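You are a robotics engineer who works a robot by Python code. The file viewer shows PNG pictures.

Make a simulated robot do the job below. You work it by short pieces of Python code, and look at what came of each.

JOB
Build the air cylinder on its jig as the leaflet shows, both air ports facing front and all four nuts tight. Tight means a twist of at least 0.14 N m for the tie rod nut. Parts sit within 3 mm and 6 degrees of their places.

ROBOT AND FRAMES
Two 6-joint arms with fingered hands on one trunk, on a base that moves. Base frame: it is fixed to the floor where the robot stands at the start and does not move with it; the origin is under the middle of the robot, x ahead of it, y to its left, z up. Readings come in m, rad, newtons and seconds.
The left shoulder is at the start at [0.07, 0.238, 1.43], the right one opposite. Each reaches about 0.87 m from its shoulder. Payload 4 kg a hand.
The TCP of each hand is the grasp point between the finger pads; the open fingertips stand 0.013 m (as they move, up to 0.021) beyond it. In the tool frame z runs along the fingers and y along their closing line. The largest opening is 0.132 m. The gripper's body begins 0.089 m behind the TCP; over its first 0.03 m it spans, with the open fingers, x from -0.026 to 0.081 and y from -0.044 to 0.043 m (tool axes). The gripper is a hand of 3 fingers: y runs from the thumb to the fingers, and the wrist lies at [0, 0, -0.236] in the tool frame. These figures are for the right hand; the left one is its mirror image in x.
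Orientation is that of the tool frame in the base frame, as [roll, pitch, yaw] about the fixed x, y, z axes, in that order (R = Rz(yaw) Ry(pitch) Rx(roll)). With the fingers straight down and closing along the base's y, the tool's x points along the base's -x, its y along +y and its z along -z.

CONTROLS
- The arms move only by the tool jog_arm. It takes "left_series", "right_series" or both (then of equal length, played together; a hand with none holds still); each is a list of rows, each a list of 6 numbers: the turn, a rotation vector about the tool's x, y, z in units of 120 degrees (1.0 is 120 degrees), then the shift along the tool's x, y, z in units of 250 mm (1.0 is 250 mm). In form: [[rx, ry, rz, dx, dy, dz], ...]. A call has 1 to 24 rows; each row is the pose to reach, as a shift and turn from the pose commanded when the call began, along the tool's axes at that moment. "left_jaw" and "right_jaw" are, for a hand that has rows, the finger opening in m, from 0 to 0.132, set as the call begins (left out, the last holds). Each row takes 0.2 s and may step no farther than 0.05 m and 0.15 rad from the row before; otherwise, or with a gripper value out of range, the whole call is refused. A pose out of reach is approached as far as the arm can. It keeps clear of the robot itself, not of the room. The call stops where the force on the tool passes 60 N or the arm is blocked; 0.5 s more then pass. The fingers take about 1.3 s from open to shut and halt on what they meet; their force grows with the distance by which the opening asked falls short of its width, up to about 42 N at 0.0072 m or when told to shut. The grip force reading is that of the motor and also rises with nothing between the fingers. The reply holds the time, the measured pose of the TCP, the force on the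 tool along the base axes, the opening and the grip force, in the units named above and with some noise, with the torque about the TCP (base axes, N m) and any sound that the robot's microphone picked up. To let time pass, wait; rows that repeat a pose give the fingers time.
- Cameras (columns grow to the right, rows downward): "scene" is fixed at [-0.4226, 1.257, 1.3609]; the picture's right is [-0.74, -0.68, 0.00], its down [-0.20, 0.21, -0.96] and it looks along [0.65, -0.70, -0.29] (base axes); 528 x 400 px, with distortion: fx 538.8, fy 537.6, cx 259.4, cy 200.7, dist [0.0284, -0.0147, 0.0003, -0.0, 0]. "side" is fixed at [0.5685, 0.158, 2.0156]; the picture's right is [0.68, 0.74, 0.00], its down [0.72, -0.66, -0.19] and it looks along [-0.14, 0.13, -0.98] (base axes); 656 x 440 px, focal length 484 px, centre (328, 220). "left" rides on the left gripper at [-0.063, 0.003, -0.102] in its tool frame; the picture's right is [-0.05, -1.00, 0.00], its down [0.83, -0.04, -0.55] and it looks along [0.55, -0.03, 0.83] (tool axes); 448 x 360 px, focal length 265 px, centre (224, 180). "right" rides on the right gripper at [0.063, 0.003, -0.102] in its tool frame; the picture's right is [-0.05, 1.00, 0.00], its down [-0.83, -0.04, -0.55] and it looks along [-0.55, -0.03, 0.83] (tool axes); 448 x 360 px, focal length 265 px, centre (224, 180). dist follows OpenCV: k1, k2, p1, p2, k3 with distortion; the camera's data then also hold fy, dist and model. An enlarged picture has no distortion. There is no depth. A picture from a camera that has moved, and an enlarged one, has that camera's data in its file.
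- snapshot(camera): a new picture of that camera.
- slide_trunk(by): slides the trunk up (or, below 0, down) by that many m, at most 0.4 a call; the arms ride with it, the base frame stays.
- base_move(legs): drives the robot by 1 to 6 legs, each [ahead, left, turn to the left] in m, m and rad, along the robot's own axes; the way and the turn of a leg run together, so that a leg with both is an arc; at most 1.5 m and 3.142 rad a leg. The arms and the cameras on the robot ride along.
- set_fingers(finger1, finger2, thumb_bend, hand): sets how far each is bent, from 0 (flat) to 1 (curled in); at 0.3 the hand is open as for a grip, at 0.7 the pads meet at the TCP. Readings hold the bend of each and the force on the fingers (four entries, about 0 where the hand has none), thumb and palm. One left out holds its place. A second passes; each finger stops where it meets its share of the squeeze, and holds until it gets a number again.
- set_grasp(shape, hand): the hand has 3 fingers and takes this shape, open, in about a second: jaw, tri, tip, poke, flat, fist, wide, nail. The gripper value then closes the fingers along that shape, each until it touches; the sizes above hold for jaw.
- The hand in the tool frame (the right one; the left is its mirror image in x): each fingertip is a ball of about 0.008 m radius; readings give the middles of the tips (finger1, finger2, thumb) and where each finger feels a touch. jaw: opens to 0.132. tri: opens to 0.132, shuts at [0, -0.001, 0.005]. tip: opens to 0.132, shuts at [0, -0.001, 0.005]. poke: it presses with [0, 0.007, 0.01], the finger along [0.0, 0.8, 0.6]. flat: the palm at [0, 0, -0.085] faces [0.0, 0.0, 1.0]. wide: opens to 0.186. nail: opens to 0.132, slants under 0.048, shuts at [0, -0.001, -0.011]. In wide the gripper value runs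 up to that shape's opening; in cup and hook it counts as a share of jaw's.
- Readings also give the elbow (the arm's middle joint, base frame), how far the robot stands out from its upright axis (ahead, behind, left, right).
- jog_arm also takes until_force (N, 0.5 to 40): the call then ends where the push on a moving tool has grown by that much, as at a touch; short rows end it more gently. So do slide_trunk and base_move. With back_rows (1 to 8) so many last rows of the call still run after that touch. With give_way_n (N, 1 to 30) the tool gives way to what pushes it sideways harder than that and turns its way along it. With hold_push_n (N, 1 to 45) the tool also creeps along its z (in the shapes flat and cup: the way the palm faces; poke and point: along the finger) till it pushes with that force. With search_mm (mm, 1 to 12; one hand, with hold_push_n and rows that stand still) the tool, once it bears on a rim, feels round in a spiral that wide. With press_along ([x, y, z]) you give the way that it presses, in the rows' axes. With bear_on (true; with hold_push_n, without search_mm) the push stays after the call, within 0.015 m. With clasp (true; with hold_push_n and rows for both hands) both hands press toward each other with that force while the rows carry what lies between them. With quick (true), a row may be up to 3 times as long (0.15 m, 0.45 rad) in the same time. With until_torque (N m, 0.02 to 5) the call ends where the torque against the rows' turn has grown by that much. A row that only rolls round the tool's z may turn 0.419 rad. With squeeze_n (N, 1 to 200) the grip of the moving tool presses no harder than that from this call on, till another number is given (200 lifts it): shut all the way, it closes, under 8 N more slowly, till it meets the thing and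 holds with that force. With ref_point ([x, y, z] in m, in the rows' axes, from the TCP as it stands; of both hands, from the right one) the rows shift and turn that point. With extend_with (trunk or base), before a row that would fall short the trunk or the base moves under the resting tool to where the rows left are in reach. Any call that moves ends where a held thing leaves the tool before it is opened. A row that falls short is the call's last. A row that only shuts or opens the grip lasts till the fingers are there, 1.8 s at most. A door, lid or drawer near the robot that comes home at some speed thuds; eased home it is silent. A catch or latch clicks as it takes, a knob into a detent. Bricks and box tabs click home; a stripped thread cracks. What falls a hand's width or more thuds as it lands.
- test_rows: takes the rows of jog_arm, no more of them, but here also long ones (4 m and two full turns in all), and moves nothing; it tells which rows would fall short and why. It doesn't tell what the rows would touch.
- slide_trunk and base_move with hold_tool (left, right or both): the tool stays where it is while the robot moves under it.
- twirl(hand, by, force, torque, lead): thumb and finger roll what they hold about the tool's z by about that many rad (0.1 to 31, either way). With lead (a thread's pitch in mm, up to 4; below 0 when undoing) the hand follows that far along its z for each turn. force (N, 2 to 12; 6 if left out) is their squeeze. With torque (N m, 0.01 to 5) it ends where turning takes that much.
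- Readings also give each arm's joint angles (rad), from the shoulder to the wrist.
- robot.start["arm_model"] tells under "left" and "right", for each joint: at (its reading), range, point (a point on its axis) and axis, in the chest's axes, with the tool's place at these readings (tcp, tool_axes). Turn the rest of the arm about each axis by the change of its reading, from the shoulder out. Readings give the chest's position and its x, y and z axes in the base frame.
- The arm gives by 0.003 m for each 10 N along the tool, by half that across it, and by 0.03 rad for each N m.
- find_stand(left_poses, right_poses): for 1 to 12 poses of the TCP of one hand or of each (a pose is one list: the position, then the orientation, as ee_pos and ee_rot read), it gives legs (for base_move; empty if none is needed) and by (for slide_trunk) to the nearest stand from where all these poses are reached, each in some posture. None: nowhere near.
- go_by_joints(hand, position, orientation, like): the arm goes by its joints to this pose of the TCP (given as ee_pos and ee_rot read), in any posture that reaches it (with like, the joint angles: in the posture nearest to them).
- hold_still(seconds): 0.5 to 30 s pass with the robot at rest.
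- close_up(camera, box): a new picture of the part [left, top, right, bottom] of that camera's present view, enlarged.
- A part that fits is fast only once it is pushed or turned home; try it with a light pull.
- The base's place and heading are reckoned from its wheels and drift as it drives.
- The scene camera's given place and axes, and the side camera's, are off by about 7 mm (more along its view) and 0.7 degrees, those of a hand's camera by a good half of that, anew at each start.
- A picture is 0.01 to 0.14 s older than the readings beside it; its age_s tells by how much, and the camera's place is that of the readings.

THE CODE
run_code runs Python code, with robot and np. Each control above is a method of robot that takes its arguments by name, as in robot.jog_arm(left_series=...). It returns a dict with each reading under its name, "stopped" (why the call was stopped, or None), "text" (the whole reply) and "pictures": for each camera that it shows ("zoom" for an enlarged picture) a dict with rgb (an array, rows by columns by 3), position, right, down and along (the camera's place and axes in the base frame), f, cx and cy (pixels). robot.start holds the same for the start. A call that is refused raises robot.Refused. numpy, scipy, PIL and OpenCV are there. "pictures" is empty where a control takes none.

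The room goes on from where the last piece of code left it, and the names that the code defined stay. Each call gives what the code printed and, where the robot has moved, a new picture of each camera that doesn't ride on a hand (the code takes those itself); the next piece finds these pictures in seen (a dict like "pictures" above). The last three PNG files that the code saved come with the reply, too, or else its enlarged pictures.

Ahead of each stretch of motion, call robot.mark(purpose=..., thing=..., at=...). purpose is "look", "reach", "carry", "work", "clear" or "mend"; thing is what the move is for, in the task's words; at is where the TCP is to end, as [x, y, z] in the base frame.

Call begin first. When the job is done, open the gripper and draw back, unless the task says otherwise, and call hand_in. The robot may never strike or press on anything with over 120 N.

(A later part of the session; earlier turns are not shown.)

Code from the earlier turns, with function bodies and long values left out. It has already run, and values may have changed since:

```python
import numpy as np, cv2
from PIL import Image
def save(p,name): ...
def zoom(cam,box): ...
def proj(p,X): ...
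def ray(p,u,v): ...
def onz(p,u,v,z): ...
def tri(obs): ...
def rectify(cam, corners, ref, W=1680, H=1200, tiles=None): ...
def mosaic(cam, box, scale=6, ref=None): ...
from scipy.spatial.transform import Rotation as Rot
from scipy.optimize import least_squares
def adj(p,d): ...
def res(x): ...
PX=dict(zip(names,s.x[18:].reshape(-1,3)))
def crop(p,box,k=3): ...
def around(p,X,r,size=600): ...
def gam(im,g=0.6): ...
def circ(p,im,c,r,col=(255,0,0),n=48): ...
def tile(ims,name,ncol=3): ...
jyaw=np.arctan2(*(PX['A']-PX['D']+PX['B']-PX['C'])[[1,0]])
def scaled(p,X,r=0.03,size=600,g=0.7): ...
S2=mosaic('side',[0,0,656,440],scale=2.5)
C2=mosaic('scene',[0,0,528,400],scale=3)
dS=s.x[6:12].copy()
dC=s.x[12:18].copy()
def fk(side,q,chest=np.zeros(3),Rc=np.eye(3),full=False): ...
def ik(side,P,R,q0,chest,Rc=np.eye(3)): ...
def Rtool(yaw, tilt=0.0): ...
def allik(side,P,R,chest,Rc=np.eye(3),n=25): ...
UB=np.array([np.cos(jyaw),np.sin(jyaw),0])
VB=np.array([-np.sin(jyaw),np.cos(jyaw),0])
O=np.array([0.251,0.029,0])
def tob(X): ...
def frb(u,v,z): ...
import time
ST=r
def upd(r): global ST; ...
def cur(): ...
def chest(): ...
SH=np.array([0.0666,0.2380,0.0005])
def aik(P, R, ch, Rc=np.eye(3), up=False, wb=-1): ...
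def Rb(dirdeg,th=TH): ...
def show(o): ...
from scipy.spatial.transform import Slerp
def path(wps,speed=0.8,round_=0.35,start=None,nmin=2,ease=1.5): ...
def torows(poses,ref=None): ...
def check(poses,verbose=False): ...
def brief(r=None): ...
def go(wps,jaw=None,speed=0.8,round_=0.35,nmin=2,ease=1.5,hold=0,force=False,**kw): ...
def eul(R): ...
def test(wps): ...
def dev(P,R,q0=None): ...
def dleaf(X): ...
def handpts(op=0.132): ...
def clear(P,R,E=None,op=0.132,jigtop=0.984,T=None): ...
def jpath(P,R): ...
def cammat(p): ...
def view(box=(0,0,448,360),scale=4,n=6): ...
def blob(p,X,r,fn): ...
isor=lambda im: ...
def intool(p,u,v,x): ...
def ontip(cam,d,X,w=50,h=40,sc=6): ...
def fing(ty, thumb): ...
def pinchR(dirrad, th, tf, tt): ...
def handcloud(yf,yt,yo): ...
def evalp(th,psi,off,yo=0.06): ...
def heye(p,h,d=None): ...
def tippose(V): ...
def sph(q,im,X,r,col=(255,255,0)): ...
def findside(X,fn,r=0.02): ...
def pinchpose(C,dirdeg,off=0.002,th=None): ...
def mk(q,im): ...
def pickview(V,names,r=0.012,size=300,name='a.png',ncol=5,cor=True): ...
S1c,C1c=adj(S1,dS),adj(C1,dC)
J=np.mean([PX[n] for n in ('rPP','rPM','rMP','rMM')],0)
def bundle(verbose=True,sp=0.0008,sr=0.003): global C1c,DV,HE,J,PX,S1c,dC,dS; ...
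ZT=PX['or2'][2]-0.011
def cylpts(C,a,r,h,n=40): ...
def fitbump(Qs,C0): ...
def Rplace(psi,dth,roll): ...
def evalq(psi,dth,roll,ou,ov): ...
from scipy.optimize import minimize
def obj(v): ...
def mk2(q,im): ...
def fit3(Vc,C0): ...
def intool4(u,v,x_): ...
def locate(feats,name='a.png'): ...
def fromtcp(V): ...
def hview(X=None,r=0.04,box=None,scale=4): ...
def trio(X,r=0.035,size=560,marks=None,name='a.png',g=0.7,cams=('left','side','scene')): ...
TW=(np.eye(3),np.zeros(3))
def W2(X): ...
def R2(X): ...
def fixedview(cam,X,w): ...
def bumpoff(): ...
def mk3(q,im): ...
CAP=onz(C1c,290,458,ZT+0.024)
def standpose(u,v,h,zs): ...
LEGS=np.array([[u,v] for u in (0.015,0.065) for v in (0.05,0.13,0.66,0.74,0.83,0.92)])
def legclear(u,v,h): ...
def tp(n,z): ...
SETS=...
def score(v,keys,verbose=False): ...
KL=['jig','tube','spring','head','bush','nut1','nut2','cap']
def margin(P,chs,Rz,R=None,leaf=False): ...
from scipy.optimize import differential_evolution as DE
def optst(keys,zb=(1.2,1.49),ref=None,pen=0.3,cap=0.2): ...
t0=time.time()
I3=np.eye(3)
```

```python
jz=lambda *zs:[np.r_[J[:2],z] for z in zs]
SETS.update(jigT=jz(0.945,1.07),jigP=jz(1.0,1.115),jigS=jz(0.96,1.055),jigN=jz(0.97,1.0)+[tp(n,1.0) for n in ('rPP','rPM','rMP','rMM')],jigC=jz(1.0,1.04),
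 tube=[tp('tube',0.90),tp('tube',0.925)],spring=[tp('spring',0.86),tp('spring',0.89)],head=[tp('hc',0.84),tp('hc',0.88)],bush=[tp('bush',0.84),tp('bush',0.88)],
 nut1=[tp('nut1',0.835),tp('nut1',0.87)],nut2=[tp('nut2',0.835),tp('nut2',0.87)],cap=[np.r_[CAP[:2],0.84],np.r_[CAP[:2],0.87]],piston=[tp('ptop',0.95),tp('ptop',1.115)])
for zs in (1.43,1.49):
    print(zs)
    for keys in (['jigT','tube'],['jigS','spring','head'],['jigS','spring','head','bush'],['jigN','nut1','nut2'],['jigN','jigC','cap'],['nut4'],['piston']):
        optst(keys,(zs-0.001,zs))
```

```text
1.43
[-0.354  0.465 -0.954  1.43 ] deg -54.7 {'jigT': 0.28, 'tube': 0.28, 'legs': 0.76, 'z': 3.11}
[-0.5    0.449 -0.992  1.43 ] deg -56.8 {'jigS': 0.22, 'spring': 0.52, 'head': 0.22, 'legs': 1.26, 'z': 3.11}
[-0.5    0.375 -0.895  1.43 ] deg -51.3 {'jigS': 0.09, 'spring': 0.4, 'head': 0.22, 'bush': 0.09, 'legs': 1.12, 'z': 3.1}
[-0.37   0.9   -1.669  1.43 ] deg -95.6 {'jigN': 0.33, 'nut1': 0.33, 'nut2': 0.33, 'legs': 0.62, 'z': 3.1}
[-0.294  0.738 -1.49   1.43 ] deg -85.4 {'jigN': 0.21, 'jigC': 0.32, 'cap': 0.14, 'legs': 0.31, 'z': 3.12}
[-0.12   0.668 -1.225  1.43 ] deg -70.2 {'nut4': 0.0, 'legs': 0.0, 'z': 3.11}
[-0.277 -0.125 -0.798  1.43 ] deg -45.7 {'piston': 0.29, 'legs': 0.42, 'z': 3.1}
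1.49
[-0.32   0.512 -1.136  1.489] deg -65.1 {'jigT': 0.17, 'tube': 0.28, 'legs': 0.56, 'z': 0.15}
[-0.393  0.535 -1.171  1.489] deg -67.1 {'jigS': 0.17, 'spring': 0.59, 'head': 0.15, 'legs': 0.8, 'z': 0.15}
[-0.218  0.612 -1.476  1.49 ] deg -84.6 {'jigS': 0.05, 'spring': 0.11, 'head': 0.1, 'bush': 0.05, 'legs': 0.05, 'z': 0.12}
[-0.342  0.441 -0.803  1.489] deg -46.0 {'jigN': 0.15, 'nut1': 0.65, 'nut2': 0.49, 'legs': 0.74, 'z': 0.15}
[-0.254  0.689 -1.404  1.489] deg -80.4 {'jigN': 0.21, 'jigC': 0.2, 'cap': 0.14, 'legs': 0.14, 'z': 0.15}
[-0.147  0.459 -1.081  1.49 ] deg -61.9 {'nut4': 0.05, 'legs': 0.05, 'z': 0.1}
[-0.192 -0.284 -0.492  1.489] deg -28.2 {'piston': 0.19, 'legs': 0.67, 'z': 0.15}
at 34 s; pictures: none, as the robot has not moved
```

```python
P,R=cur()
robot.mark(purpose='clear',thing='orange bumper',at=list(map(float,P+[0,0,0.145])))
r=go([(P+[0,0,0.145],R)],speed=0.3)
def basenow():
    x_,y_,h=ST['robot x, y, heading'];B=W2([x_,y_,0]);hw=h+np.arctan2(TW[0][1,0],TW[0][0,0]);b=tob(B);return np.array([b[0],b[1],hw-jyaw])
def arc(b0,b1):
    dh=b1[2]-b0[2];c,s_=np.cos(b0[2]),np.sin(b0[2]);d=np.array([[c,s_],[-s_,c]])@(b1[:2]-b0[:2])
    A=lambda t:(np.array([[np.sin(dh*t),-(1-np.cos(dh*t))],[1-np.cos(dh*t),np.sin(dh*t)]])/dh if abs(dh)>1e-6 else np.eye(2)*t)
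    v=np.linalg.solve(A(1),d)
    return [float(v[0]),float(v[1]),float(dh)],[np.r_[b0[:2]+np.array([[c,-s_],[s_,c]])@A(t)@v,b0[2]+dh*t] for t in np.linspace(0,1,16)]
def simdrive(bs,jigtop=0.982,op=0.08,pose=None,below=0.0):
    b0=basenow();P,R=pose or cur();o=aik(P,R,*chest());out=[];legs=[]
    def T(b): return Rot.from_euler('z',b[2]+jyaw).as_matrix(),frb(b[0],b[1],0)
    R0,t0_=T(b0);Pl,Rl,El=R0.T@(W2(P)-t0_),R0.T@TW[0]@R,R0.T@(W2(o[1])-t0_)
    for b1 in bs:
        leg,tr=arc(b0,np.array(b1[:3]));legs.append(leg)
        for b in tr:
            Rb_,tb=T(b);Pw=Rb_@Pl+tb
            out.append([legclear(*b),*clear(Pw,Rb_@Rl,Rb_@El+tb,op=op,jigtop=jigtop+below)[:3],dleaf((Pw-[0,0,below])[None])[0],*tob(Pw)[:2],tob(Rb_@[0.544,-0.237,0]+tb)[0],tob(Rb_@[0.544,-0.237,0]+tb)[1]])
        b0=np.array(b1[:3])
    out=np.array(out);print('legs',np.round(legs,3).tolist(),'min: benchleg,leaflet,jig,wall,load-leaflet',out[:,:5].min(0).round(3));print(' hand uv',out[::5,5:7].round(2).tolist(),'right hand',out[::5,7:9].round(2).tolist());return legs
vA=np.array([-0.354,0.465,-0.954,1.428]);print(basenow(),legclear(*basenow()))
legs=simdrive([vA])
legs2=simdrive([[-0.33,0.10,-0.30],vA])
```

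```text
t 37.1 stop None pos [0.3494, 0.4435, 1.0271] rot [2.947, -0.617, 1.857] F [0.0, 0.6, 0.0] T [0.01, 0.02, 0.0] open 0.0322 grip 0.1
   ff [0.1, 0.0, 0.0, 0.1, 0.0, 0.0] tips [[-0.0123, 0.0229, 0.0059], [0.0124, 0.0716, 0.0052], [0.0, -0.023, 0.0034]] q [-0.194, 0.398, 0.0, 2.173, -0.274, -1.97, 0.194] chest [0.0031, 0.0019, 1.4282]
   >> left joints allow a turn about the tool's z of: [3.142, -2.793]
[-0.25296771  0.00518351 -0.13852902] 0.01316517092694805
legs [[-0.334, 0.35, -0.815]] min: benchleg,leaflet,jig,wall,load-leaflet [0.013 0.123 0.025 0.347 0.161]
 hand uv [[0.16, 0.4], [0.17, 0.41], [0.19, 0.43], [0.21, 0.44]] right hand [[0.25, -0.3], [0.08, -0.29], [-0.09, -0.22], [-0.23, -0.12]]
legs [[-0.096, 0.076, -0.161], [-0.238, 0.287, -0.654]] min: benchleg,leaflet,jig,wall,load-leaflet [0.013 0.123 0.026 0.347 0.161]
 hand uv [[0.16, 0.4], [0.15, 0.4], [0.14, 0.41], [0.14, 0.42], [0.15, 0.43], [0.18, 0.44], [0.21, 0.44]] right hand [[0.25, -0.3], [0.21, -0.3], [0.16, -0.3], [0.12, -0.29], [0.02, -0.26], [-0.11, -0.21], [-0.21, -0.13]]
at 37 s; pictures: scene, side
```

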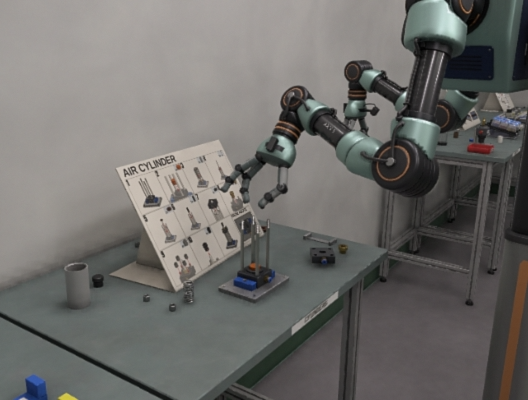

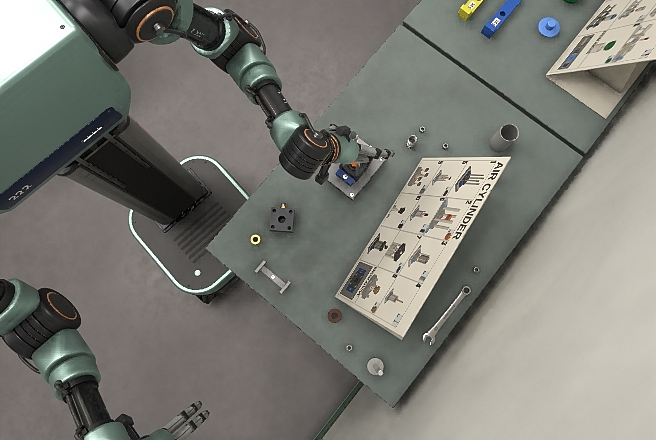

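```python
robot.mark(purpose='reach',thing='tube',at=list(map(float,tp('tube',0.90))))
r=upd(robot.base_move(legs=legs));brief();print(r['robot x, y, heading'],basenow())
V7=hview(box=(0,0,448,360),scale=3);Image.fromarray(gam(V7['rgb'],0.8)).save('a.png')
```

```text
t 40.6 stop None pos [0.3991, 0.5028, 1.0287] rot [2.949, -0.616, 1.031] F [0.8, 0.4, 0.1] T [0.01, -0.03, -0.02] open 0.0322 grip 0.0
   ff [0.0, 0.1, 0.1, 0.0, 0.0, 0.0] tips [[-0.0123, 0.0229, 0.0059], [0.0124, 0.0716, 0.0052], [0.0, -0.023, 0.0034]] q [-0.194, 0.4, 0.0, 2.171, -0.272, -1.97, 0.195] chest [-0.1624, 0.4564, 1.4273]
[-0.1642, 0.4559, -0.824] [-0.3513124   0.48084743 -0.96452902]
at 41 s; pictures: scene, side, a.png
```

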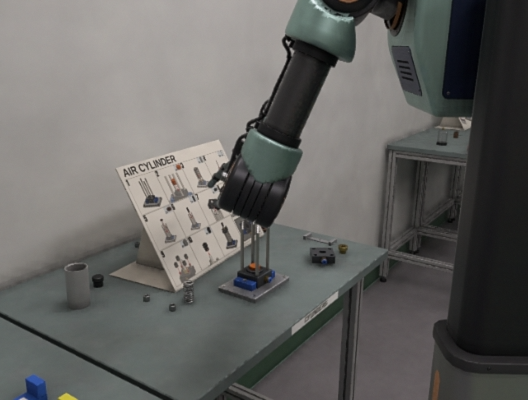

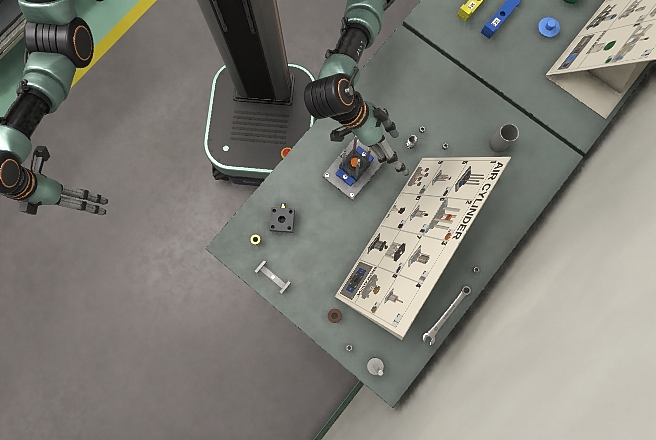

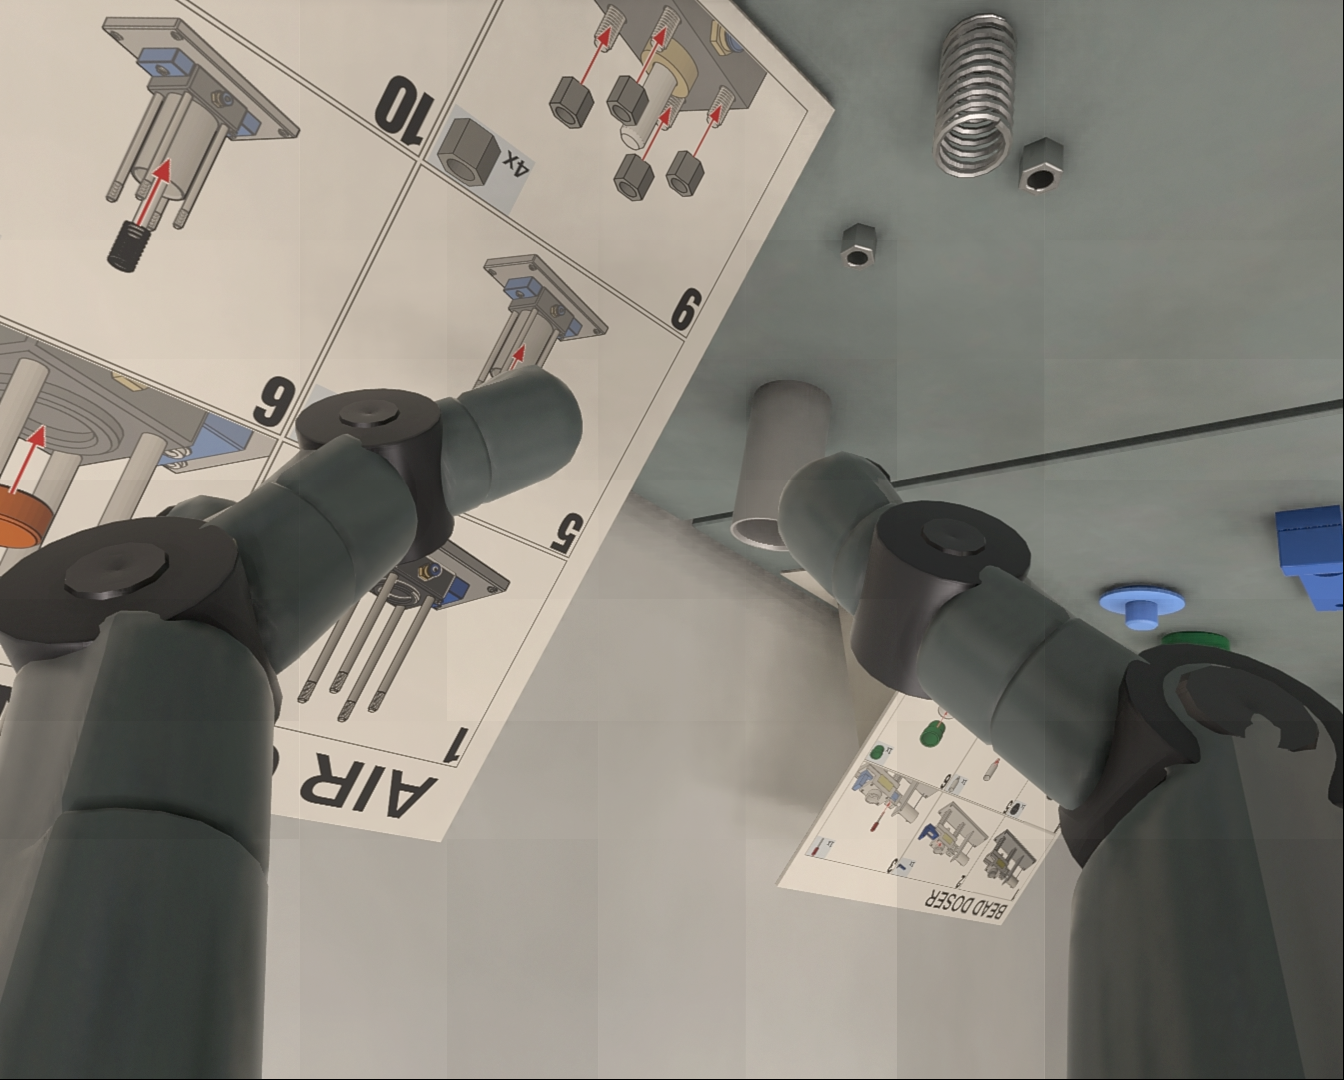

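```python
def cur():
    return W2(np.array(ST['left_ee_pos'],float)),TW[0]@Rot.from_euler('xyz',ST['left_ee_rot']).as_matrix()
def chest():
    A=np.array(ST['chest axes']).T;U,_,Vt=np.linalg.svd(A)
    return W2(np.array(ST['chest position'],float)),TW[0]@U@Vt
def tippose(V):
    s_=V['st'];T=V.get('TW',TW)
    return T[0]@np.array(s_['left_ee_pos'])+T[1],T[0]@Rot.from_euler('xyz',s_['left_ee_rot']).as_matrix(),np.array(s_['left_fingertips'])
def fixedview(cam,X,w): return ontip(cam,dS if cam=='side' else dC,X,w,w)
def mark(purpose,thing,X): robot.mark(purpose=purpose,thing=thing,at=[float(v) for v in R2(X)])
def reloc(V,obs,sxy=0.02,syaw=0.03,sz=0.001,stilt=0.002,apply=True):
    # V: hview picture; obs: list of (world point, u, v)
    global TW
    c=cur()[0];Xs=np.array([PX[o[0]] if isinstance(o[0],str) else o[0] for o in obs]);uv=np.array([o[1:] for o in obs],float)
    def cam(d):
        Rd=Rot.from_rotvec(d[3:]).as_matrix();q=dict(V);q['position']=c+Rd@(V['position']-c)+d[:3];q['right'],q['down'],q['along']=(Rd@cammat(V)).T;return q
    f=lambda d:np.r_[(proj(cam(d),Xs)-uv).ravel()/1.5,d/np.array([sxy,sxy,sz,stilt,stilt,syaw])]
    s=least_squares(f,np.zeros(6),x_scale=0.001);d=s.x
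    sd=np.sqrt(np.diag(np.linalg.inv(s.jac.T@s.jac)))
    print('reloc',d.round(4).tolist(),'sd',sd.round(4).tolist(),'res',(proj(cam(d),Xs)-uv).round(1).tolist())
    if apply:
        Rd=Rot.from_rotvec([0,0,d[5]]).as_matrix();TW=(Rd@TW[0],Rd@(TW[1]-c)+c+np.r_[d[:2],0])
    return cam(d)
PX['TL']=tri([(adj(S2,dS),1277,392),(adj(C2,dC),347,505)])[0];PX['TR']=tri([(adj(S2,dS),1008,833),(adj(C2,dC),657,419)])[0]
LQ=np.array([PX['BL'],PX['BR'],PX['TR'],PX['TL']])
V7c=reloc(V7,[('BL',835,110),('nut1',1041,178),('nut2',857,257),('spring',972,145),('TL',440,842)])
print(basenow(),TW)
CAMH=np.pi+jyaw
RV=Rtool(CAMH)
TU=PX['tube'];print(TU)
wps=[(frb(0.27,0.55,1.01),Rtool(CAMH+0.3,-0.3)),(np.r_[TU[:2],0.985]-0.03*UB-0.01*VB,RV),(np.r_[TU[:2],TU[2]+0.035],RV)]
ps=path(wps,0.8);print(len(ps),check(ps,True));print(np.min([clear(P_,R_,aik(P_,R_,*chest())[1],op=0.07,jigtop=0.982) for P_,R_ in ps],0).round(3))
```

```text
reloc [0.0057, -0.0052, -0.0015, -0.0012, 0.001, -0.0032] sd [0.0007, 0.0006, 0.0005, 0.0018, 0.0018, 0.0046] res [[-0.2, -1.6], [-0.2, 0.5], [0.0, 0.4], [0.0, 0.5], [0.6, -0.9]]
[-0.34629205  0.47672981 -0.96774713] (array([[ 0.99999482,  0.0032181 ,  0.        ],
       [-0.0032181 ,  0.99999482,  0.        ],
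       [ 0.        ,  0.        ,  1.        ]]), array([ 4.07961351e-03, -3.89990065e-03,  2.22044605e-16]))
[0.5514984  0.75982327 0.90590056]
  unreachable [0.426 0.564 1.018]
13 False
Traceback (most recent call last):
  File "code55", line 33, in <module>
    ps=path(wps,0.8);print(len(ps),check(ps,True));print(np.min([clear(P_,R_,aik(P_,R_,*chest())[1],op=0.07,jigtop=0.982) for P_,R_ in ps],0).round(3))
                                                                             ~~~~~~~~~~~~~~~~~~~^^^
TypeError: 'NoneType' object is not subscriptable
at 41 s; pictures: none, as the robot has not moved
```

```python
def wristof(q1,q2,q4,ch,Rc):
    a=0.0307+0.3169*np.sin(q4-0.092);L=0.3204+0.3169*np.cos(q4-0.092);c1,s1,c2,s2=np.cos(q1),np.sin(q1),np.cos(q2),np.sin(q2)
    return ch+Rc@(SH+np.array([a*c1+L*c2*s1,L*s2,a*s1-L*c2*c1]))
def expand(wps,start=None):
    # waypoints flagged 'j' are reached along a joint-space curve of the upper arm
    prev=start or cur();out=[];ch,Rc=chest()
    for w in wps:
        if len(w)>2 and w[2]=='j':
            qa=aik(*prev,ch,Rc)[0];qb=aik(np.array(w[0]),w[1],ch,Rc)[0];sl=Slerp([0,1],Rot.from_matrix([prev[1],w[1]]))
            ea=prev[0]-0.236*prev[1][:,2]-wristof(*qa[[0,1,3]],ch,Rc);eb=np.array(w[0])-0.236*w[1][:,2]-wristof(*qb[[0,1,3]],ch,Rc)
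            for t in np.linspace(0,1,9)[1:]:
                q=qa+t*(qb-qa);R=sl(t).as_matrix();out.append((wristof(*q[[0,1,3]],ch,Rc)+ea+t*(eb-ea)+0.236*R[:,2],R))
        else: out.append((np.array(w[0],float),w[1]))
        prev=out[-1]
    return out
def plan(wps,speed=0.8,op=0.07,jigtop=0.982,below=0.0,round_=0.35,verbose=True):
    ps=path(expand(wps),speed,round_);ok=check(ps);rows=[]
    for P_,R_ in ps:
        o=aik(P_,R_,*chest())
        if o is None: print('unreach',tob(P_).round(3));continue
        c=clear(P_,R_,o[1],op=op,jigtop=jigtop);B=P_+below*R_[:,2]
        cj=np.hypot(max(np.linalg.norm(B[:2]-J[:2])-0.06,0),max(B[2]-jigtop,0))
        rows.append(np.r_[tob(P_),o[0][[0,1,3,4,5,6]],c[:3],cj,dleaf(B[None])[0]])
    rows=np.array(rows)
    np.set_printoptions(linewidth=200,suppress=True)
    if verbose: print('u v z | q1 q2 q4 q5 q6 q7 | leaf jig wall | load-jig load-leaf');print(rows[::(1 if len(rows)<12 else 2)].round(3))
    print('n',len(ps),'ok',ok,'min clear',rows[:,9:].min(0).round(3),'q6min',rows[:,7].min().round(2),'q2',rows[:,4].min().round(2),rows[:,4].max().round(2))
    return expand(wps)
w=plan([(np.r_[TU[:2],TU[2]+0.04]-0.012*UB-0.004*VB,RV,'j')])
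```

```text
u v z | q1 q2 q4 q5 q6 q7 | leaf jig wall | load-jig load-leaf
[[ 0.222  0.445  1.018 -0.201  0.426  2.142 -0.226 -1.935  0.209  0.112  0.055  0.34   0.044  0.148]
 [ 0.245  0.465  0.956 -0.294  0.589  1.996  0.023 -1.685  0.26   0.06   0.013  0.319  0.056  0.095]
 [ 0.27   0.502  0.905 -0.393  0.763  1.836  0.261 -1.394  0.214  0.01   0.01   0.297  0.099  0.044]
 [ 0.299  0.555  0.873 -0.502  0.954  1.657  0.55  -1.088  0.047 -0.008  0.083  0.272  0.157  0.025]
 [ 0.332  0.614  0.874 -0.623  1.164  1.464  0.987 -0.832 -0.314  0.022  0.167  0.245  0.223  0.088]
 [ 0.367  0.66   0.909 -0.748  1.376  1.267  1.585 -0.748 -0.867  0.067  0.241  0.203  0.281  0.132]
 [ 0.388  0.678  0.946 -0.811  1.497  1.133  1.935 -0.823 -1.216  0.083  0.282  0.167  0.308  0.146]]
n 13 ok True min clear [-0.008 -0.01   0.167  0.039  0.02 ] q6min -1.94 q2 0.43 1.5
at 41 s; pictures: none, as the robot has not moved
```

```python
OBS={'rods':(J[:2],0.033,0.982),'base':(J[:2],0.082,0.866),'tube':(TU[:2],0.023,0.906),'spring':(PX['spring'][:2],0.012,0.866),'head':(PX['hc'][:2],0.042,0.847),'bush':(PX['bush'][:2],0.013,0.842),
 'nut1':(PX['nut1'][:2],0.008,0.834),'nut2':(PX['nut2'][:2],0.008,0.834),'nut3':(PX['nut3'][:2],0.008,0.834),'nut4':(PX['nut4'][:2],0.008,0.834),'cap':(CAP[:2],0.014,0.847),'piston':(PX['ptop'][:2],0.02,0.957),'washer':(PX['washer'][:2],0.017,0.831)}
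def obsdist(X,skip=()):
    ds=[X[...,2]-ZT,0.61-(X-O)@UB]
    for n,(c,r,t) in OBS.items():
        if n in skip: continue
        dr=np.linalg.norm(X[...,:2]-c,axis=-1)-r;dz=X[...,2]-t
        ds.append(np.where((dr>0)|(dz>0),np.hypot(np.maximum(dr,0),np.maximum(dz,0)),np.maximum(dr,dz)))
    return np.min(ds,0)
def armvec(Q,ch,Rc):
    q1,q2,q4=Q.T;c1,s1,c2,s2=np.cos(q1),np.sin(q1),np.cos(q2),np.sin(q2)
    rot=lambda x,l:np.stack([x*c1+l*c2*s1,l*s2,x*s1-l*c2*c1],1)@Rc.T
    S=ch+Rc@SH
    return S+rot(0.0307+0.3169*np.sin(q4-0.092),0.3204+0.3169*np.cos(q4-0.092)),S+rot(0.0307+0*q1,0.3204+0*q1),rot(np.sin(q4),np.cos(q4))
def optpath(goal,op=0.07,load=None,start=None,N=12,wt=0.3,gap=0.02,lgap=0.035,skip=(),q2max=1.33,lift=0.05):
    ch,Rc=chest();A=start or cur();qa=aik(*A,ch,Rc)[0];qb=aik(np.array(goal[0]),goal[1],ch,Rc)[0]
    t=np.linspace(0,1,N+2);Q0=qa[[0,1,3]]+t[:,None]*(qb-qa)[[0,1,3]]
    # orientation: yaw goes the way the wrist roll allows
    Rr=Rot.from_matrix(A[1].T@goal[1]);rv=Rr.as_rotvec()
    R0=Slerp([0,1],Rot.from_matrix([A[1],goal[1]]))(t)
    if abs(rv[2])>1.5:
        alt=rv*(1-2*np.pi/np.linalg.norm(rv));Ra=Rot.from_matrix(A[1])*Rot.from_rotvec(t[:,None]*alt)
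        Wm=armvec(Q0,ch,Rc)[0]
        def jump(Rs): return np.abs(np.diff([aik(w_+0.236*m[:,2],m,ch,Rc)[0][6] for w_,m in zip(Wm,Rs.as_matrix())])).max()
        if jump(R0)>2: R0=Ra
    h=handpts(op)
    if load is not None: h=np.r_[h,load]
    ts=np.linspace(0.1,1,8)[None,:,None];fr=np.linspace(0.045,0.055,8)
    def ev(x):
        x=np.r_[np.zeros((1,5)),x.reshape(N,5),np.zeros((1,5))];Q=Q0+x[:,:3]
        R=(Rot.from_rotvec(np.c_[x[:,3:],np.zeros(N+2)])*R0).as_matrix();W,E,F=armvec(Q,ch,Rc);P=W+0.236*R[:,:,2]
        X=np.concatenate([np.einsum('nij,kj->nki',R,h[:,:3])+P[:,None],W[:,None]+(E-W)[:,None]*ts],1);rad=np.r_[h[:,3],fr]
        dl=(dleaf(X.reshape(-1,3)).reshape(N+2,-1)-rad).min(1);do=(obsdist(X,skip)-rad).min(1)
        return x,Q,R,P,dl,do,np.arccos((F*R[:,:,2]).sum(1))
    _,_,_,_,dl0,do0,q60=ev(np.zeros(5*N));k=np.arange(N+2)
    ramp=lambda e,v,sl:np.minimum(v,np.minimum(e[0]+sl*k,e[-1]+sl*k[::-1]))
    lg=ramp(dl0,lgap,0.008);og=ramp(do0,gap,0.008);q2l=-ramp(-Q0[:,1],-q2max,0.03) if 0 else np.maximum(q2max,np.maximum(Q0[0,1]-0.02*k,Q0[-1,1]-0.02*k[::-1]));q6l=np.maximum(1.9,np.maximum(q60[0]-0.02*k,q60[-1]-0.02*k[::-1]))
    def res(x):
        x,Q,R,P,dl,do,q6=ev(x);pz=lambda v:np.maximum(v,0)
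        return np.r_[np.diff(P,axis=0).ravel()*3,np.diff(P,2,axis=0).ravel()*15,np.diff(Q,2,axis=0).ravel()*2,np.diff(x[:,3:],2,axis=0).ravel()*3,x[:,3:].ravel()*wt,
          pz(lg-dl)*60,pz(og-do)*60,pz(Q[:,1]-q2l)*10,pz(0.0-Q[:,1])*10,pz(q6-q6l)*15,pz(Q[:,2]-2.42)*10,pz(0.4-Q[:,2])*10,pz(-1.08-Q[:,0])*10,pz(0.35-q6)*5]
    x0=np.zeros((N,5));x0[:,0]=lift*4*np.sin(np.pi*t[1:-1])
    s=least_squares(res,x0.ravel(),max_nfev=60);x,Q,R,P,dl,do,q6=ev(s.x)
    np.set_printoptions(linewidth=200,suppress=True)
    print('opt: leaf',dl.min().round(3),'obs',do.round(3),'q2max',Q[:,1].max().round(2),'q6max',q6.max().round(2),'tilt',np.degrees(np.arccos(np.clip(-R[:,2,2],-1,1))).round(0))
    print('  uvz',np.array([tob(p) for p in P])[::2].round(3).tolist())
    return [(P[i],R[i]) for i in range(1,N+1)]+[(np.array(goal[0],float),goal[1])]
G=(np.r_[TU[:2],TU[2]+0.026],RV);print(show(aik(*G,*chest())),show(aik(np.r_[TU[:2],TU[2]],RV,*chest())))
w=optpath(G,op=0.07,q2max=1.36);ps=path(w);print(len(ps),check(ps,True))
print(robot.test_rows(left_series=torows(ps))['text'])
```

```text
(array([-0.45,  1.27,  0.  ,  1.01,  1.58, -1.03, -1.24]), array([0.28, 0.78, 1.33]), array([0.55, 0.76, 1.17])) (array([-0.29,  1.15,  0.  ,  0.91,  1.42, -1.08, -1.29]), array([0.27, 0.77, 1.29]), array([0.55, 0.76, 1.14]))
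opt: leaf 0.035 obs [0.056 0.059 0.051 0.046 0.053 0.069 0.061 0.063 0.07  0.068 0.046 0.029 0.02  0.019] q2max 1.36 q6max 1.97 tilt [37. 35. 33. 31. 29. 27. 25. 23. 21. 18. 14. 10.  5.  0.]
  uvz [[0.218, 0.443, 1.029], [0.228, 0.493, 0.998], [0.24, 0.542, 0.97], [0.26, 0.586, 0.948], [0.293, 0.621, 0.934], [0.336, 0.649, 0.929], [0.38, 0.672, 0.931]]
[[-0.21  0.45  0.    2.16 -0.2  -1.96  0.21]
 [-0.3   0.63  0.    2.15  0.02 -1.91  0.28]
 [-0.38  0.8   0.    2.12  0.22 -1.82  0.34]
 [-0.47  0.96  0.    2.07  0.4  -1.7   0.35]
 [-0.55  1.09  0.    2.    0.55 -1.57  0.33]
 [-0.61  1.21  0.    1.92  0.7  -1.43  0.26]
 [-0.66  1.31  0.    1.81  0.86 -1.29  0.12]
 [-0.69  1.36  0.    1.67  1.02 -1.17 -0.08]
 [-0.68  1.38  0.    1.52  1.18 -1.08 -0.34]
 [-0.64  1.37  0.    1.36  1.33 -1.04 -0.62]
 [-0.57  1.33  0.    1.21  1.46 -1.02 -0.9 ]
 [-0.49  1.29  0.    1.06  1.56 -1.02 -1.15]
 [-0.45  1.27  0.    1.01  1.58 -1.03 -1.24]]
  qmin [-0.69  0.45  0.    1.01 -0.2  -1.96 -1.24] qmax [-0.21  1.38  0.    2.16  1.58 -1.02  0.35]
13 True
every row is in reach
left fingertips at the last pose, as now bent (base frame): [[0.537, 0.741, 0.925], [0.567, 0.697, 0.926], [0.542, 0.788, 0.927]]
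at 41 s; pictures: scene, side
```

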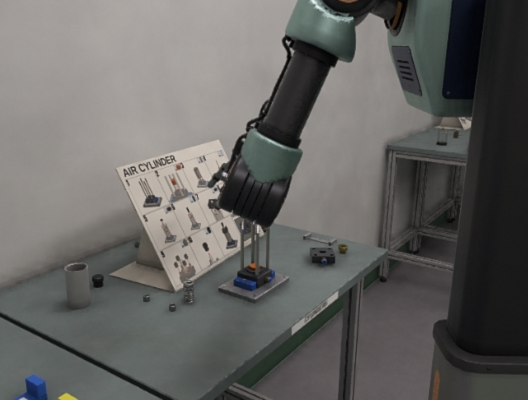

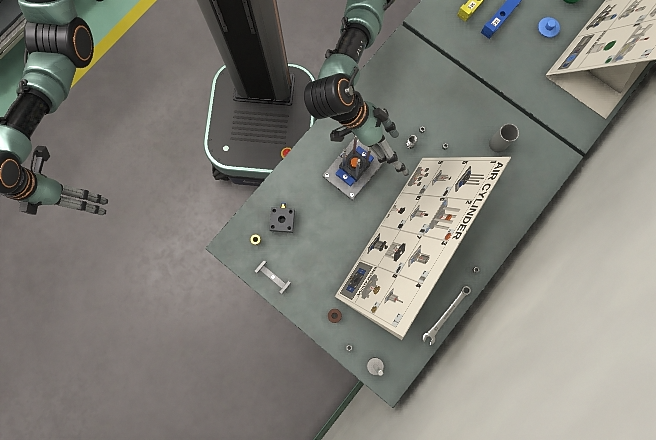

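```python
mark('reach','tube',np.r_[TU[:2],TU[2]-0.003])
r=go(w,jaw=0.066,speed=0.7,hold=2,squeeze_n=9)
def mkt(q,im):
    P,R=cur()
    for k,t in enumerate(ST['left_fingertips']): sph(q,im,P+R@np.array(t),0.0084 if k<2 else 0.0094)
    circ(q,im,TU,0.0225,(0,255,0))
Q=trio(TU,r=0.05,size=600,marks=mkt);print(cur()[0]-G[0])
V8=hview(box=(0,0,448,360),scale=2);Image.fromarray(gam(V8['rgb'],0.8)).save('b.png')
```

```text
t 44.7 stop None pos [0.5438, 0.7666, 0.9317] rot [3.141, 0.0, 0.138] F [0.8, -0.2, -0.7] T [0.01, -0.02, 0.0] open 0.0656 grip 0.1
   ff [0.0, 0.0, 0.1, 0.0, 0.1, 0.0] tips [[-0.0117, 0.041, 0.0054], [0.0121, 0.0413, 0.0048], [0.0002, -0.0423, 0.0046]] q [-0.501, 1.293, 0.0, 1.028, 1.623, -1.004, -1.237] chest [-0.1616, 0.457, 1.4287]
   >> left joints allow a turn about the tool's z of: [1.745, -4.189]
[-0.00115461  0.00112286 -0.00020056]
at 45 s; pictures: scene, side, a.png, b.png
```

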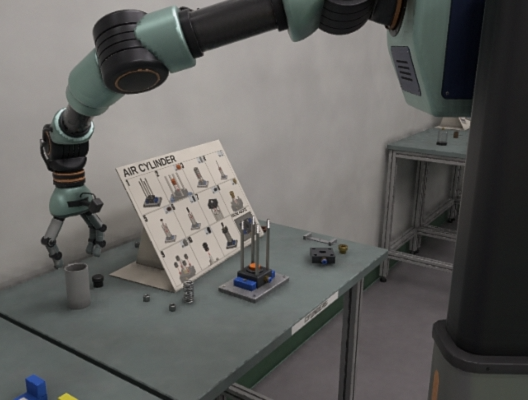

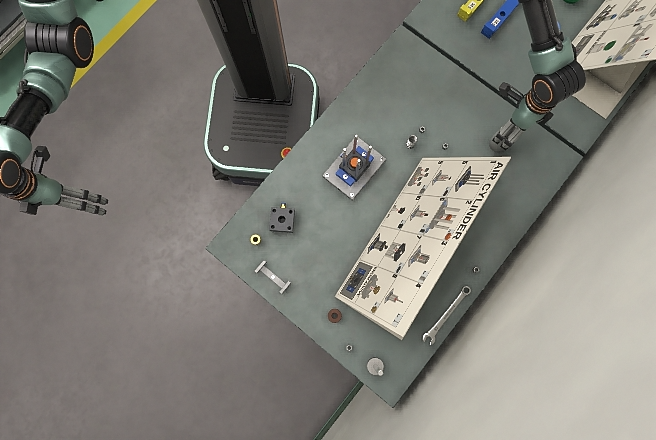

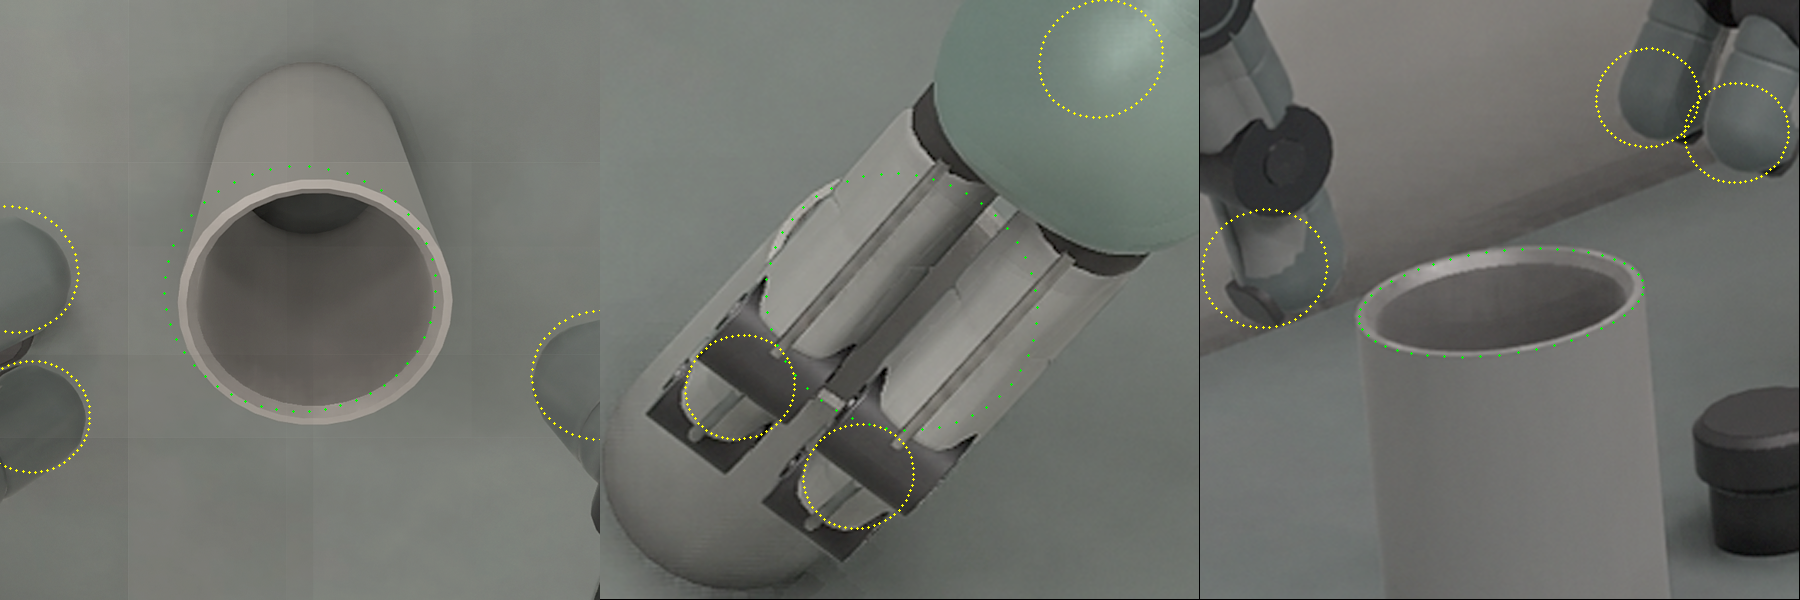

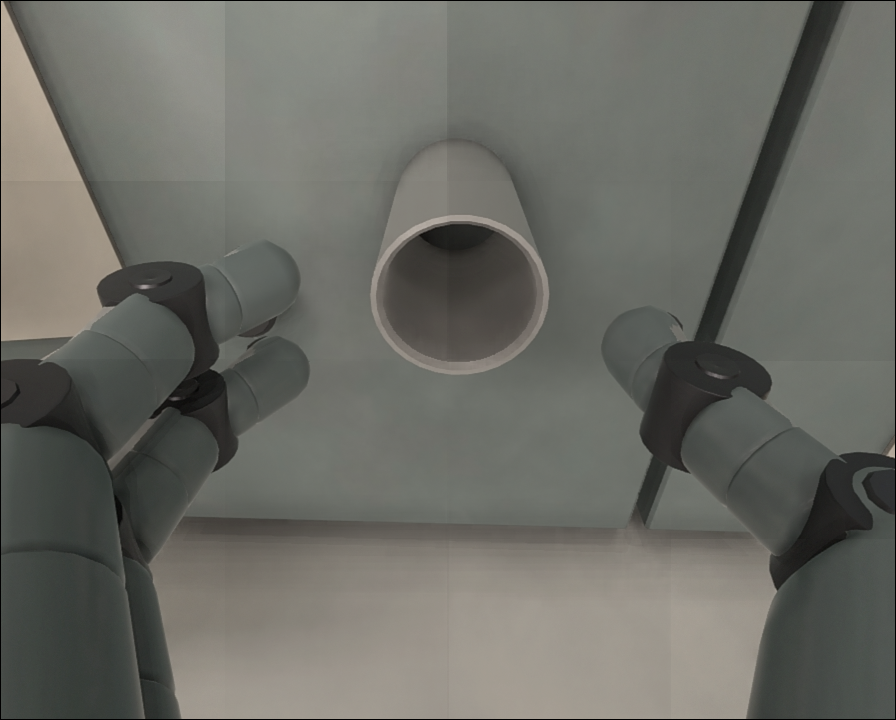

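```python
from scipy.ndimage import map_coordinates,gaussian_filter
def grads(V,sg=1.2):
    key='_g%.1f'%sg
    if key not in V:
        g=np.log(V['rgb'].astype(float).mean(2)+12);bad=cv2.dilate((V['rgb'].sum(2)==0).astype(np.uint8),np.ones((9,9)))>0
        gx,gy=gaussian_filter(g,sg,order=(0,1)),gaussian_filter(g,sg,order=(1,0));gx[bad]=0;gy[bad]=0;V[key]=(gx,gy)
    return V[key]
def ringpts(circles,n=72):
    X=[];T=[]
    for c in circles:
        r,dz=c[:2];a0,a1=(c[2] if len(c)>2 and c[2] is not None else (0,2*np.pi));off=c[3] if len(c)>3 else (0,0)
        t=np.linspace(a0,a1,n,endpoint=False);X.append(np.stack([off[0]+r*np.cos(t),off[1]+r*np.sin(t),dz+0*t],1));T.append(np.stack([-np.sin(t),np.cos(t),0*t],1))
    return np.concatenate(X),np.concatenate(T)
def edgescore(V,X,T,sg=1.2):
    gx,gy=grads(V,sg);uv=proj(V,X);t=proj(V,X+T*1e-4)-uv;t/=np.linalg.norm(t,axis=-1,keepdims=True)+1e-12
    a=map_coordinates(gx,[uv[...,1],uv[...,0]],order=1);b=map_coordinates(gy,[uv[...,1],uv[...,0]],order=1)
    v=np.abs(-a*t[...,1]+b*t[...,0]);return np.tanh(v/0.08).mean(-1)
def fitring(V,C0,circles,rng=0.006,zr=0.0,step=0.0004):
    X,T=ringpts(circles);g=np.arange(-rng,rng+1e-9,step);zs=np.arange(-zr,zr+1e-9,0.001) if zr else [0.]
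    d0=(np.array(C0)-V['position']);d0/=abs(d0[2])
    D=np.array([np.array([a,b,0])-c*d0*np.sign(-d0[2]) for a in g for b in g for c in zs]);sc=np.concatenate([edgescore(V,C0+D[i:i+2000,None]+X[None],T[None],2.0) for i in range(0,len(D),2000)]);d=D[sc.argmax()]
    k=3 if zr else 2
    o=minimize(lambda v:-edgescore(V,C0+np.r_[v/1000,np.zeros(3-k)]+X,T),d[:k]*1000,method='Nelder-Mead',options=dict(xatol=0.01,fatol=1e-5,initial_simplex=d[:k]*1000+np.r_[np.zeros((1,k)),np.eye(k)*0.3]))
    C=C0+np.r_[o.x/1000,np.zeros(3-k)];return C,-o.fun
def ringim(V,C,circles,r=0.03,size=500,g=0.7,extra=None):
    q=around(V,C,r,size);im=gam(q['rgb'],g).copy();X,_=ringpts(circles,36)
    for u,v in proj(q,C+X): cv2.circle(im,(int(round(u)),int(round(v))),1,(0,255,0),-1)
    if extra: extra(q,im)
    return im
V=hview(TU,0.05);cs=[(0.0225,0),(0.0212,0)]
C,sc=fitring(V,TU,cs,zr=0.004);print(C,sc,C-TU);C2_,sc=fitring(V,TU,cs);print(C2_,sc,C2_-TU)
tile([ringim(V,C,cs),ringim(V,C2_,cs)],'a.png')
```

```text
[0.55230003 0.76241438 0.90812863] 0.7577788703782934 [0.00080163 0.00259111 0.00222808]
[0.55395999 0.76306274 0.90590056] 0.387726940164723 [0.00246159 0.00323947 0.        ]
at 45 s; pictures: a.png
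```

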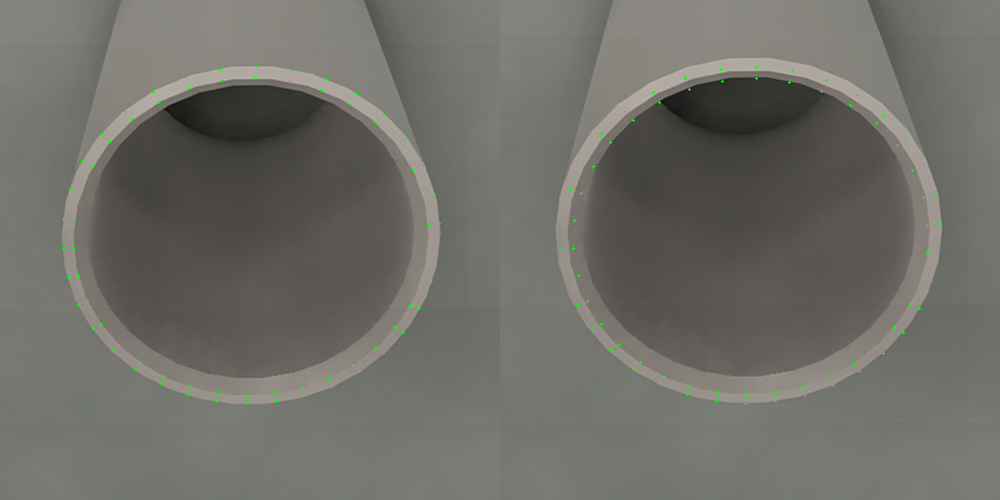

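```python
TUc=C;Pg=TUc+[0,0,-0.003]-0.0012*RV[:,1]
r=go([(Pg+[0,0,0.014],RV),(Pg,RV)],speed=0.2)
def grip(sq,jaw=0.0,n=1,**kw):
    r=upd(robot.jog_arm(left_series=[[0,0,0,0,0,0]]*n,left_jaw=jaw,squeeze_n=sq,**kw));brief();return r
r=grip(9)
Q=trio(TUc,r=0.05,size=600,cams=('left','scene'))
```

```text
t 46.1 stop None pos [0.5468, 0.7684, 0.9045] rot [-3.141, 0.002, 0.148] F [0.2, 0.4, 0.6] T [-0.01, 0.02, 0.0] open 0.0656 grip 0.2
   ff [0.1, 0.1, 0.1, 0.1, 0.1, 0.1] tips [[-0.0117, 0.041, 0.0054], [0.0121, 0.0413, 0.0048], [0.0002, -0.0423, 0.0046]] q [-0.281, 1.147, 0.0, 0.888, 1.424, -1.087, -1.306] chest [-0.1617, 0.457, 1.4287]
   >> left joints allow a turn about the tool's z of: [1.571, -4.189]
t 47.9 stop None pos [0.5468, 0.7684, 0.9041] rot [-3.141, 0.002, 0.148] F [-0.3, 0.1, 0.2] T [0.01, -0.01, -0.02] open 0.0392 grip 9.1
   ff [4.5, 3.5, 0.1, 0.0, 8.0, 0.0] tips [[-0.0118, 0.0279, 0.0048], [0.0116, 0.0271, 0.0053], [-0.0006, -0.0276, 0.0041]] q [-0.283, 1.147, 0.0, 0.89, 1.424, -1.086, -1.306] chest [-0.1615, 0.4571, 1.4287]
   >> left joints allow a turn about the tool's z of: [1.571, -4.189]
at 48 s; pictures: scene, side, a.png
```

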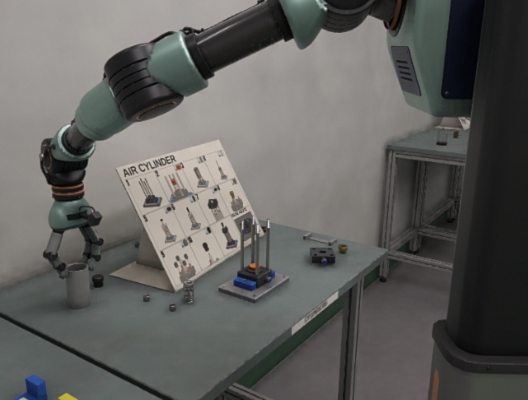

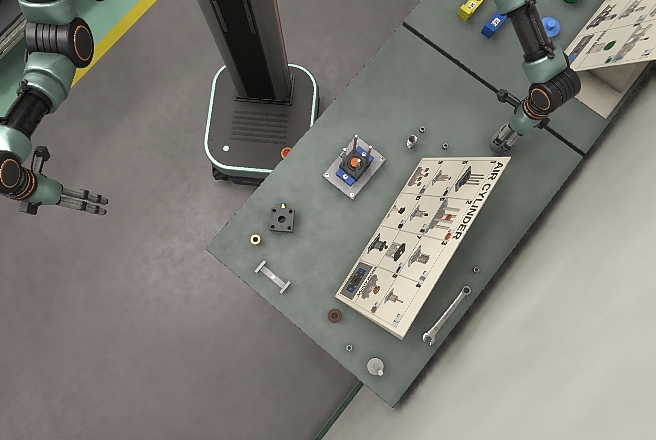

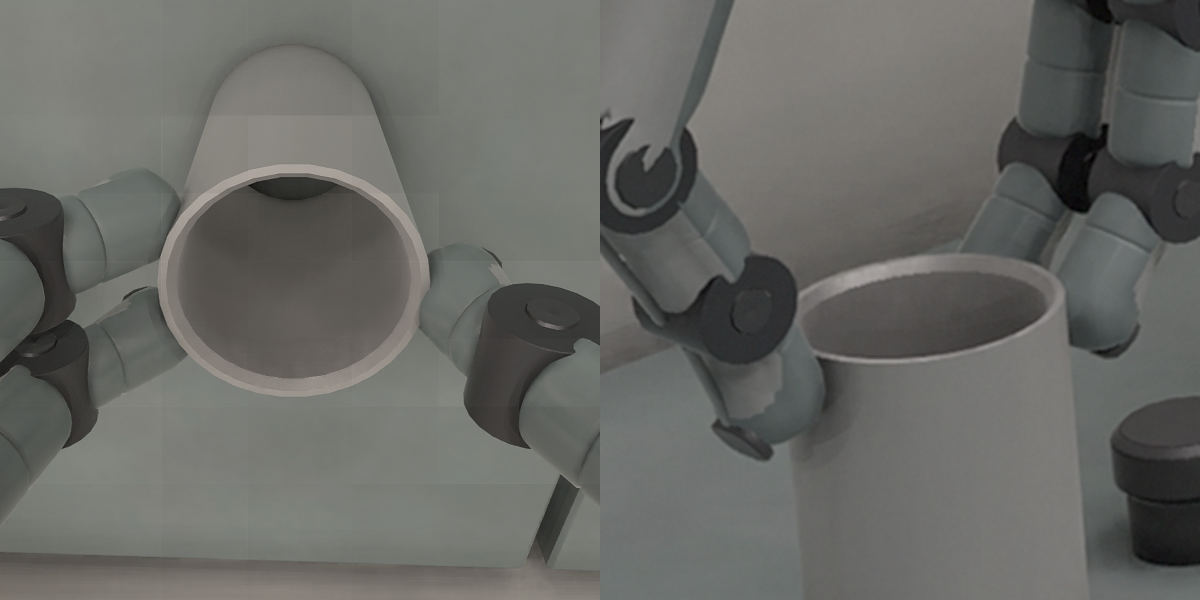

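```python
OBS.pop('tube');P,R=cur()
load=np.array([[0,0,z,0.024] for z in (0.02,0.04,0.06)]+[[0.016*np.cos(t),0.016*np.sin(t),0.075,0.009] for t in np.arange(6)*np.pi/3])
G=(np.r_[J[:2],1.078],RV);print(show(aik(*G,*chest())))
A=(P+[0,0,0.018],RV)
w=[A]+optpath(G,op=0.045,load=load,start=A,wt=1.0,q2max=1.36,N=14);ps=path(w,0.6);print(len(ps),check(ps,True))
print(robot.test_rows(left_series=torows(ps))['text'])
```

```text
(array([-0.12,  1.01,  0.  ,  2.24,  1.04, -1.8 , -0.03]), array([0.27, 0.74, 1.26]), array([0.35, 0.44, 1.31]))
opt: leaf -0.007 obs [0.016 0.02  0.032 0.051 0.08  0.084 0.13  0.106 0.094 0.089 0.078 0.058 0.036 0.02  0.019 0.012] q2max 1.33 q6max 1.8 tilt [ 0.  2.  6. 12. 11.  4.  0.  4.  3.  1.  1.  1.  1.  1.  1.  0.]
  uvz [[0.402, 0.684, 0.922], [0.367, 0.629, 0.939], [0.33, 0.561, 0.994], [0.346, 0.464, 1.036], [0.306, 0.427, 1.061], [0.287, 0.411, 1.061], [0.241, 0.398, 1.077], [0.183, 0.393, 1.085]]
[[-0.3   1.16  0.    0.91  1.44 -1.09 -1.29]
 [-0.37  1.22  0.    1.01  1.49 -1.09 -1.21]
 [-0.39  1.24  0.    1.09  1.49 -1.13 -1.13]
 [-0.41  1.28  0.    1.18  1.51 -1.19 -1.05]
 [-0.44  1.32  0.    1.26  1.53 -1.25 -0.96]
 [-0.43  1.35  0.    1.34  1.52 -1.29 -0.88]
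 [-0.38  1.35  0.    1.4   1.46 -1.34 -0.8 ]
 [-0.32  1.32  0.    1.43  1.39 -1.35 -0.75]
 [-0.27  1.28  0.    1.43  1.31 -1.33 -0.74]
 [-0.23  1.25  0.    1.44  1.23 -1.3  -0.72]
 [-0.19  1.24  0.    1.47  1.21 -1.33 -0.69]
 [-0.15  1.22  0.    1.52  1.2  -1.39 -0.65]
 [-0.09  1.2   0.    1.56  1.2  -1.47 -0.61]
 [-0.05  1.18  0.    1.61  1.2  -1.55 -0.57]
 [-0.02  1.15  0.    1.67  1.2  -1.61 -0.51]
 [-0.01  1.11  0.    1.77  1.13 -1.64 -0.43]
 [-0.02  1.09  0.    1.87  1.09 -1.68 -0.34]
 [-0.03  1.08  0.    1.97  1.08 -1.72 -0.25]
 [-0.05  1.07  0.    2.06  1.09 -1.76 -0.18]
 [-0.07  1.06  0.    2.14  1.08 -1.78 -0.1 ]
 [-0.11  1.03  0.    2.22  1.06 -1.8  -0.05]
 [-0.12  1.01  0.    2.24  1.04 -1.8  -0.03]]
  qmin [-0.44  1.01  0.    0.91  1.04 -1.8  -1.29] qmax [-0.01  1.35  0.    2.24  1.53 -1.09 -0.03]
22 True
every row is in reach
left fingertips at the last pose, as now bent (base frame): [[0.334, 0.416, 1.073], [0.358, 0.421, 1.073], [0.338, 0.473, 1.074]]
at 48 s; pictures: scene, side
```

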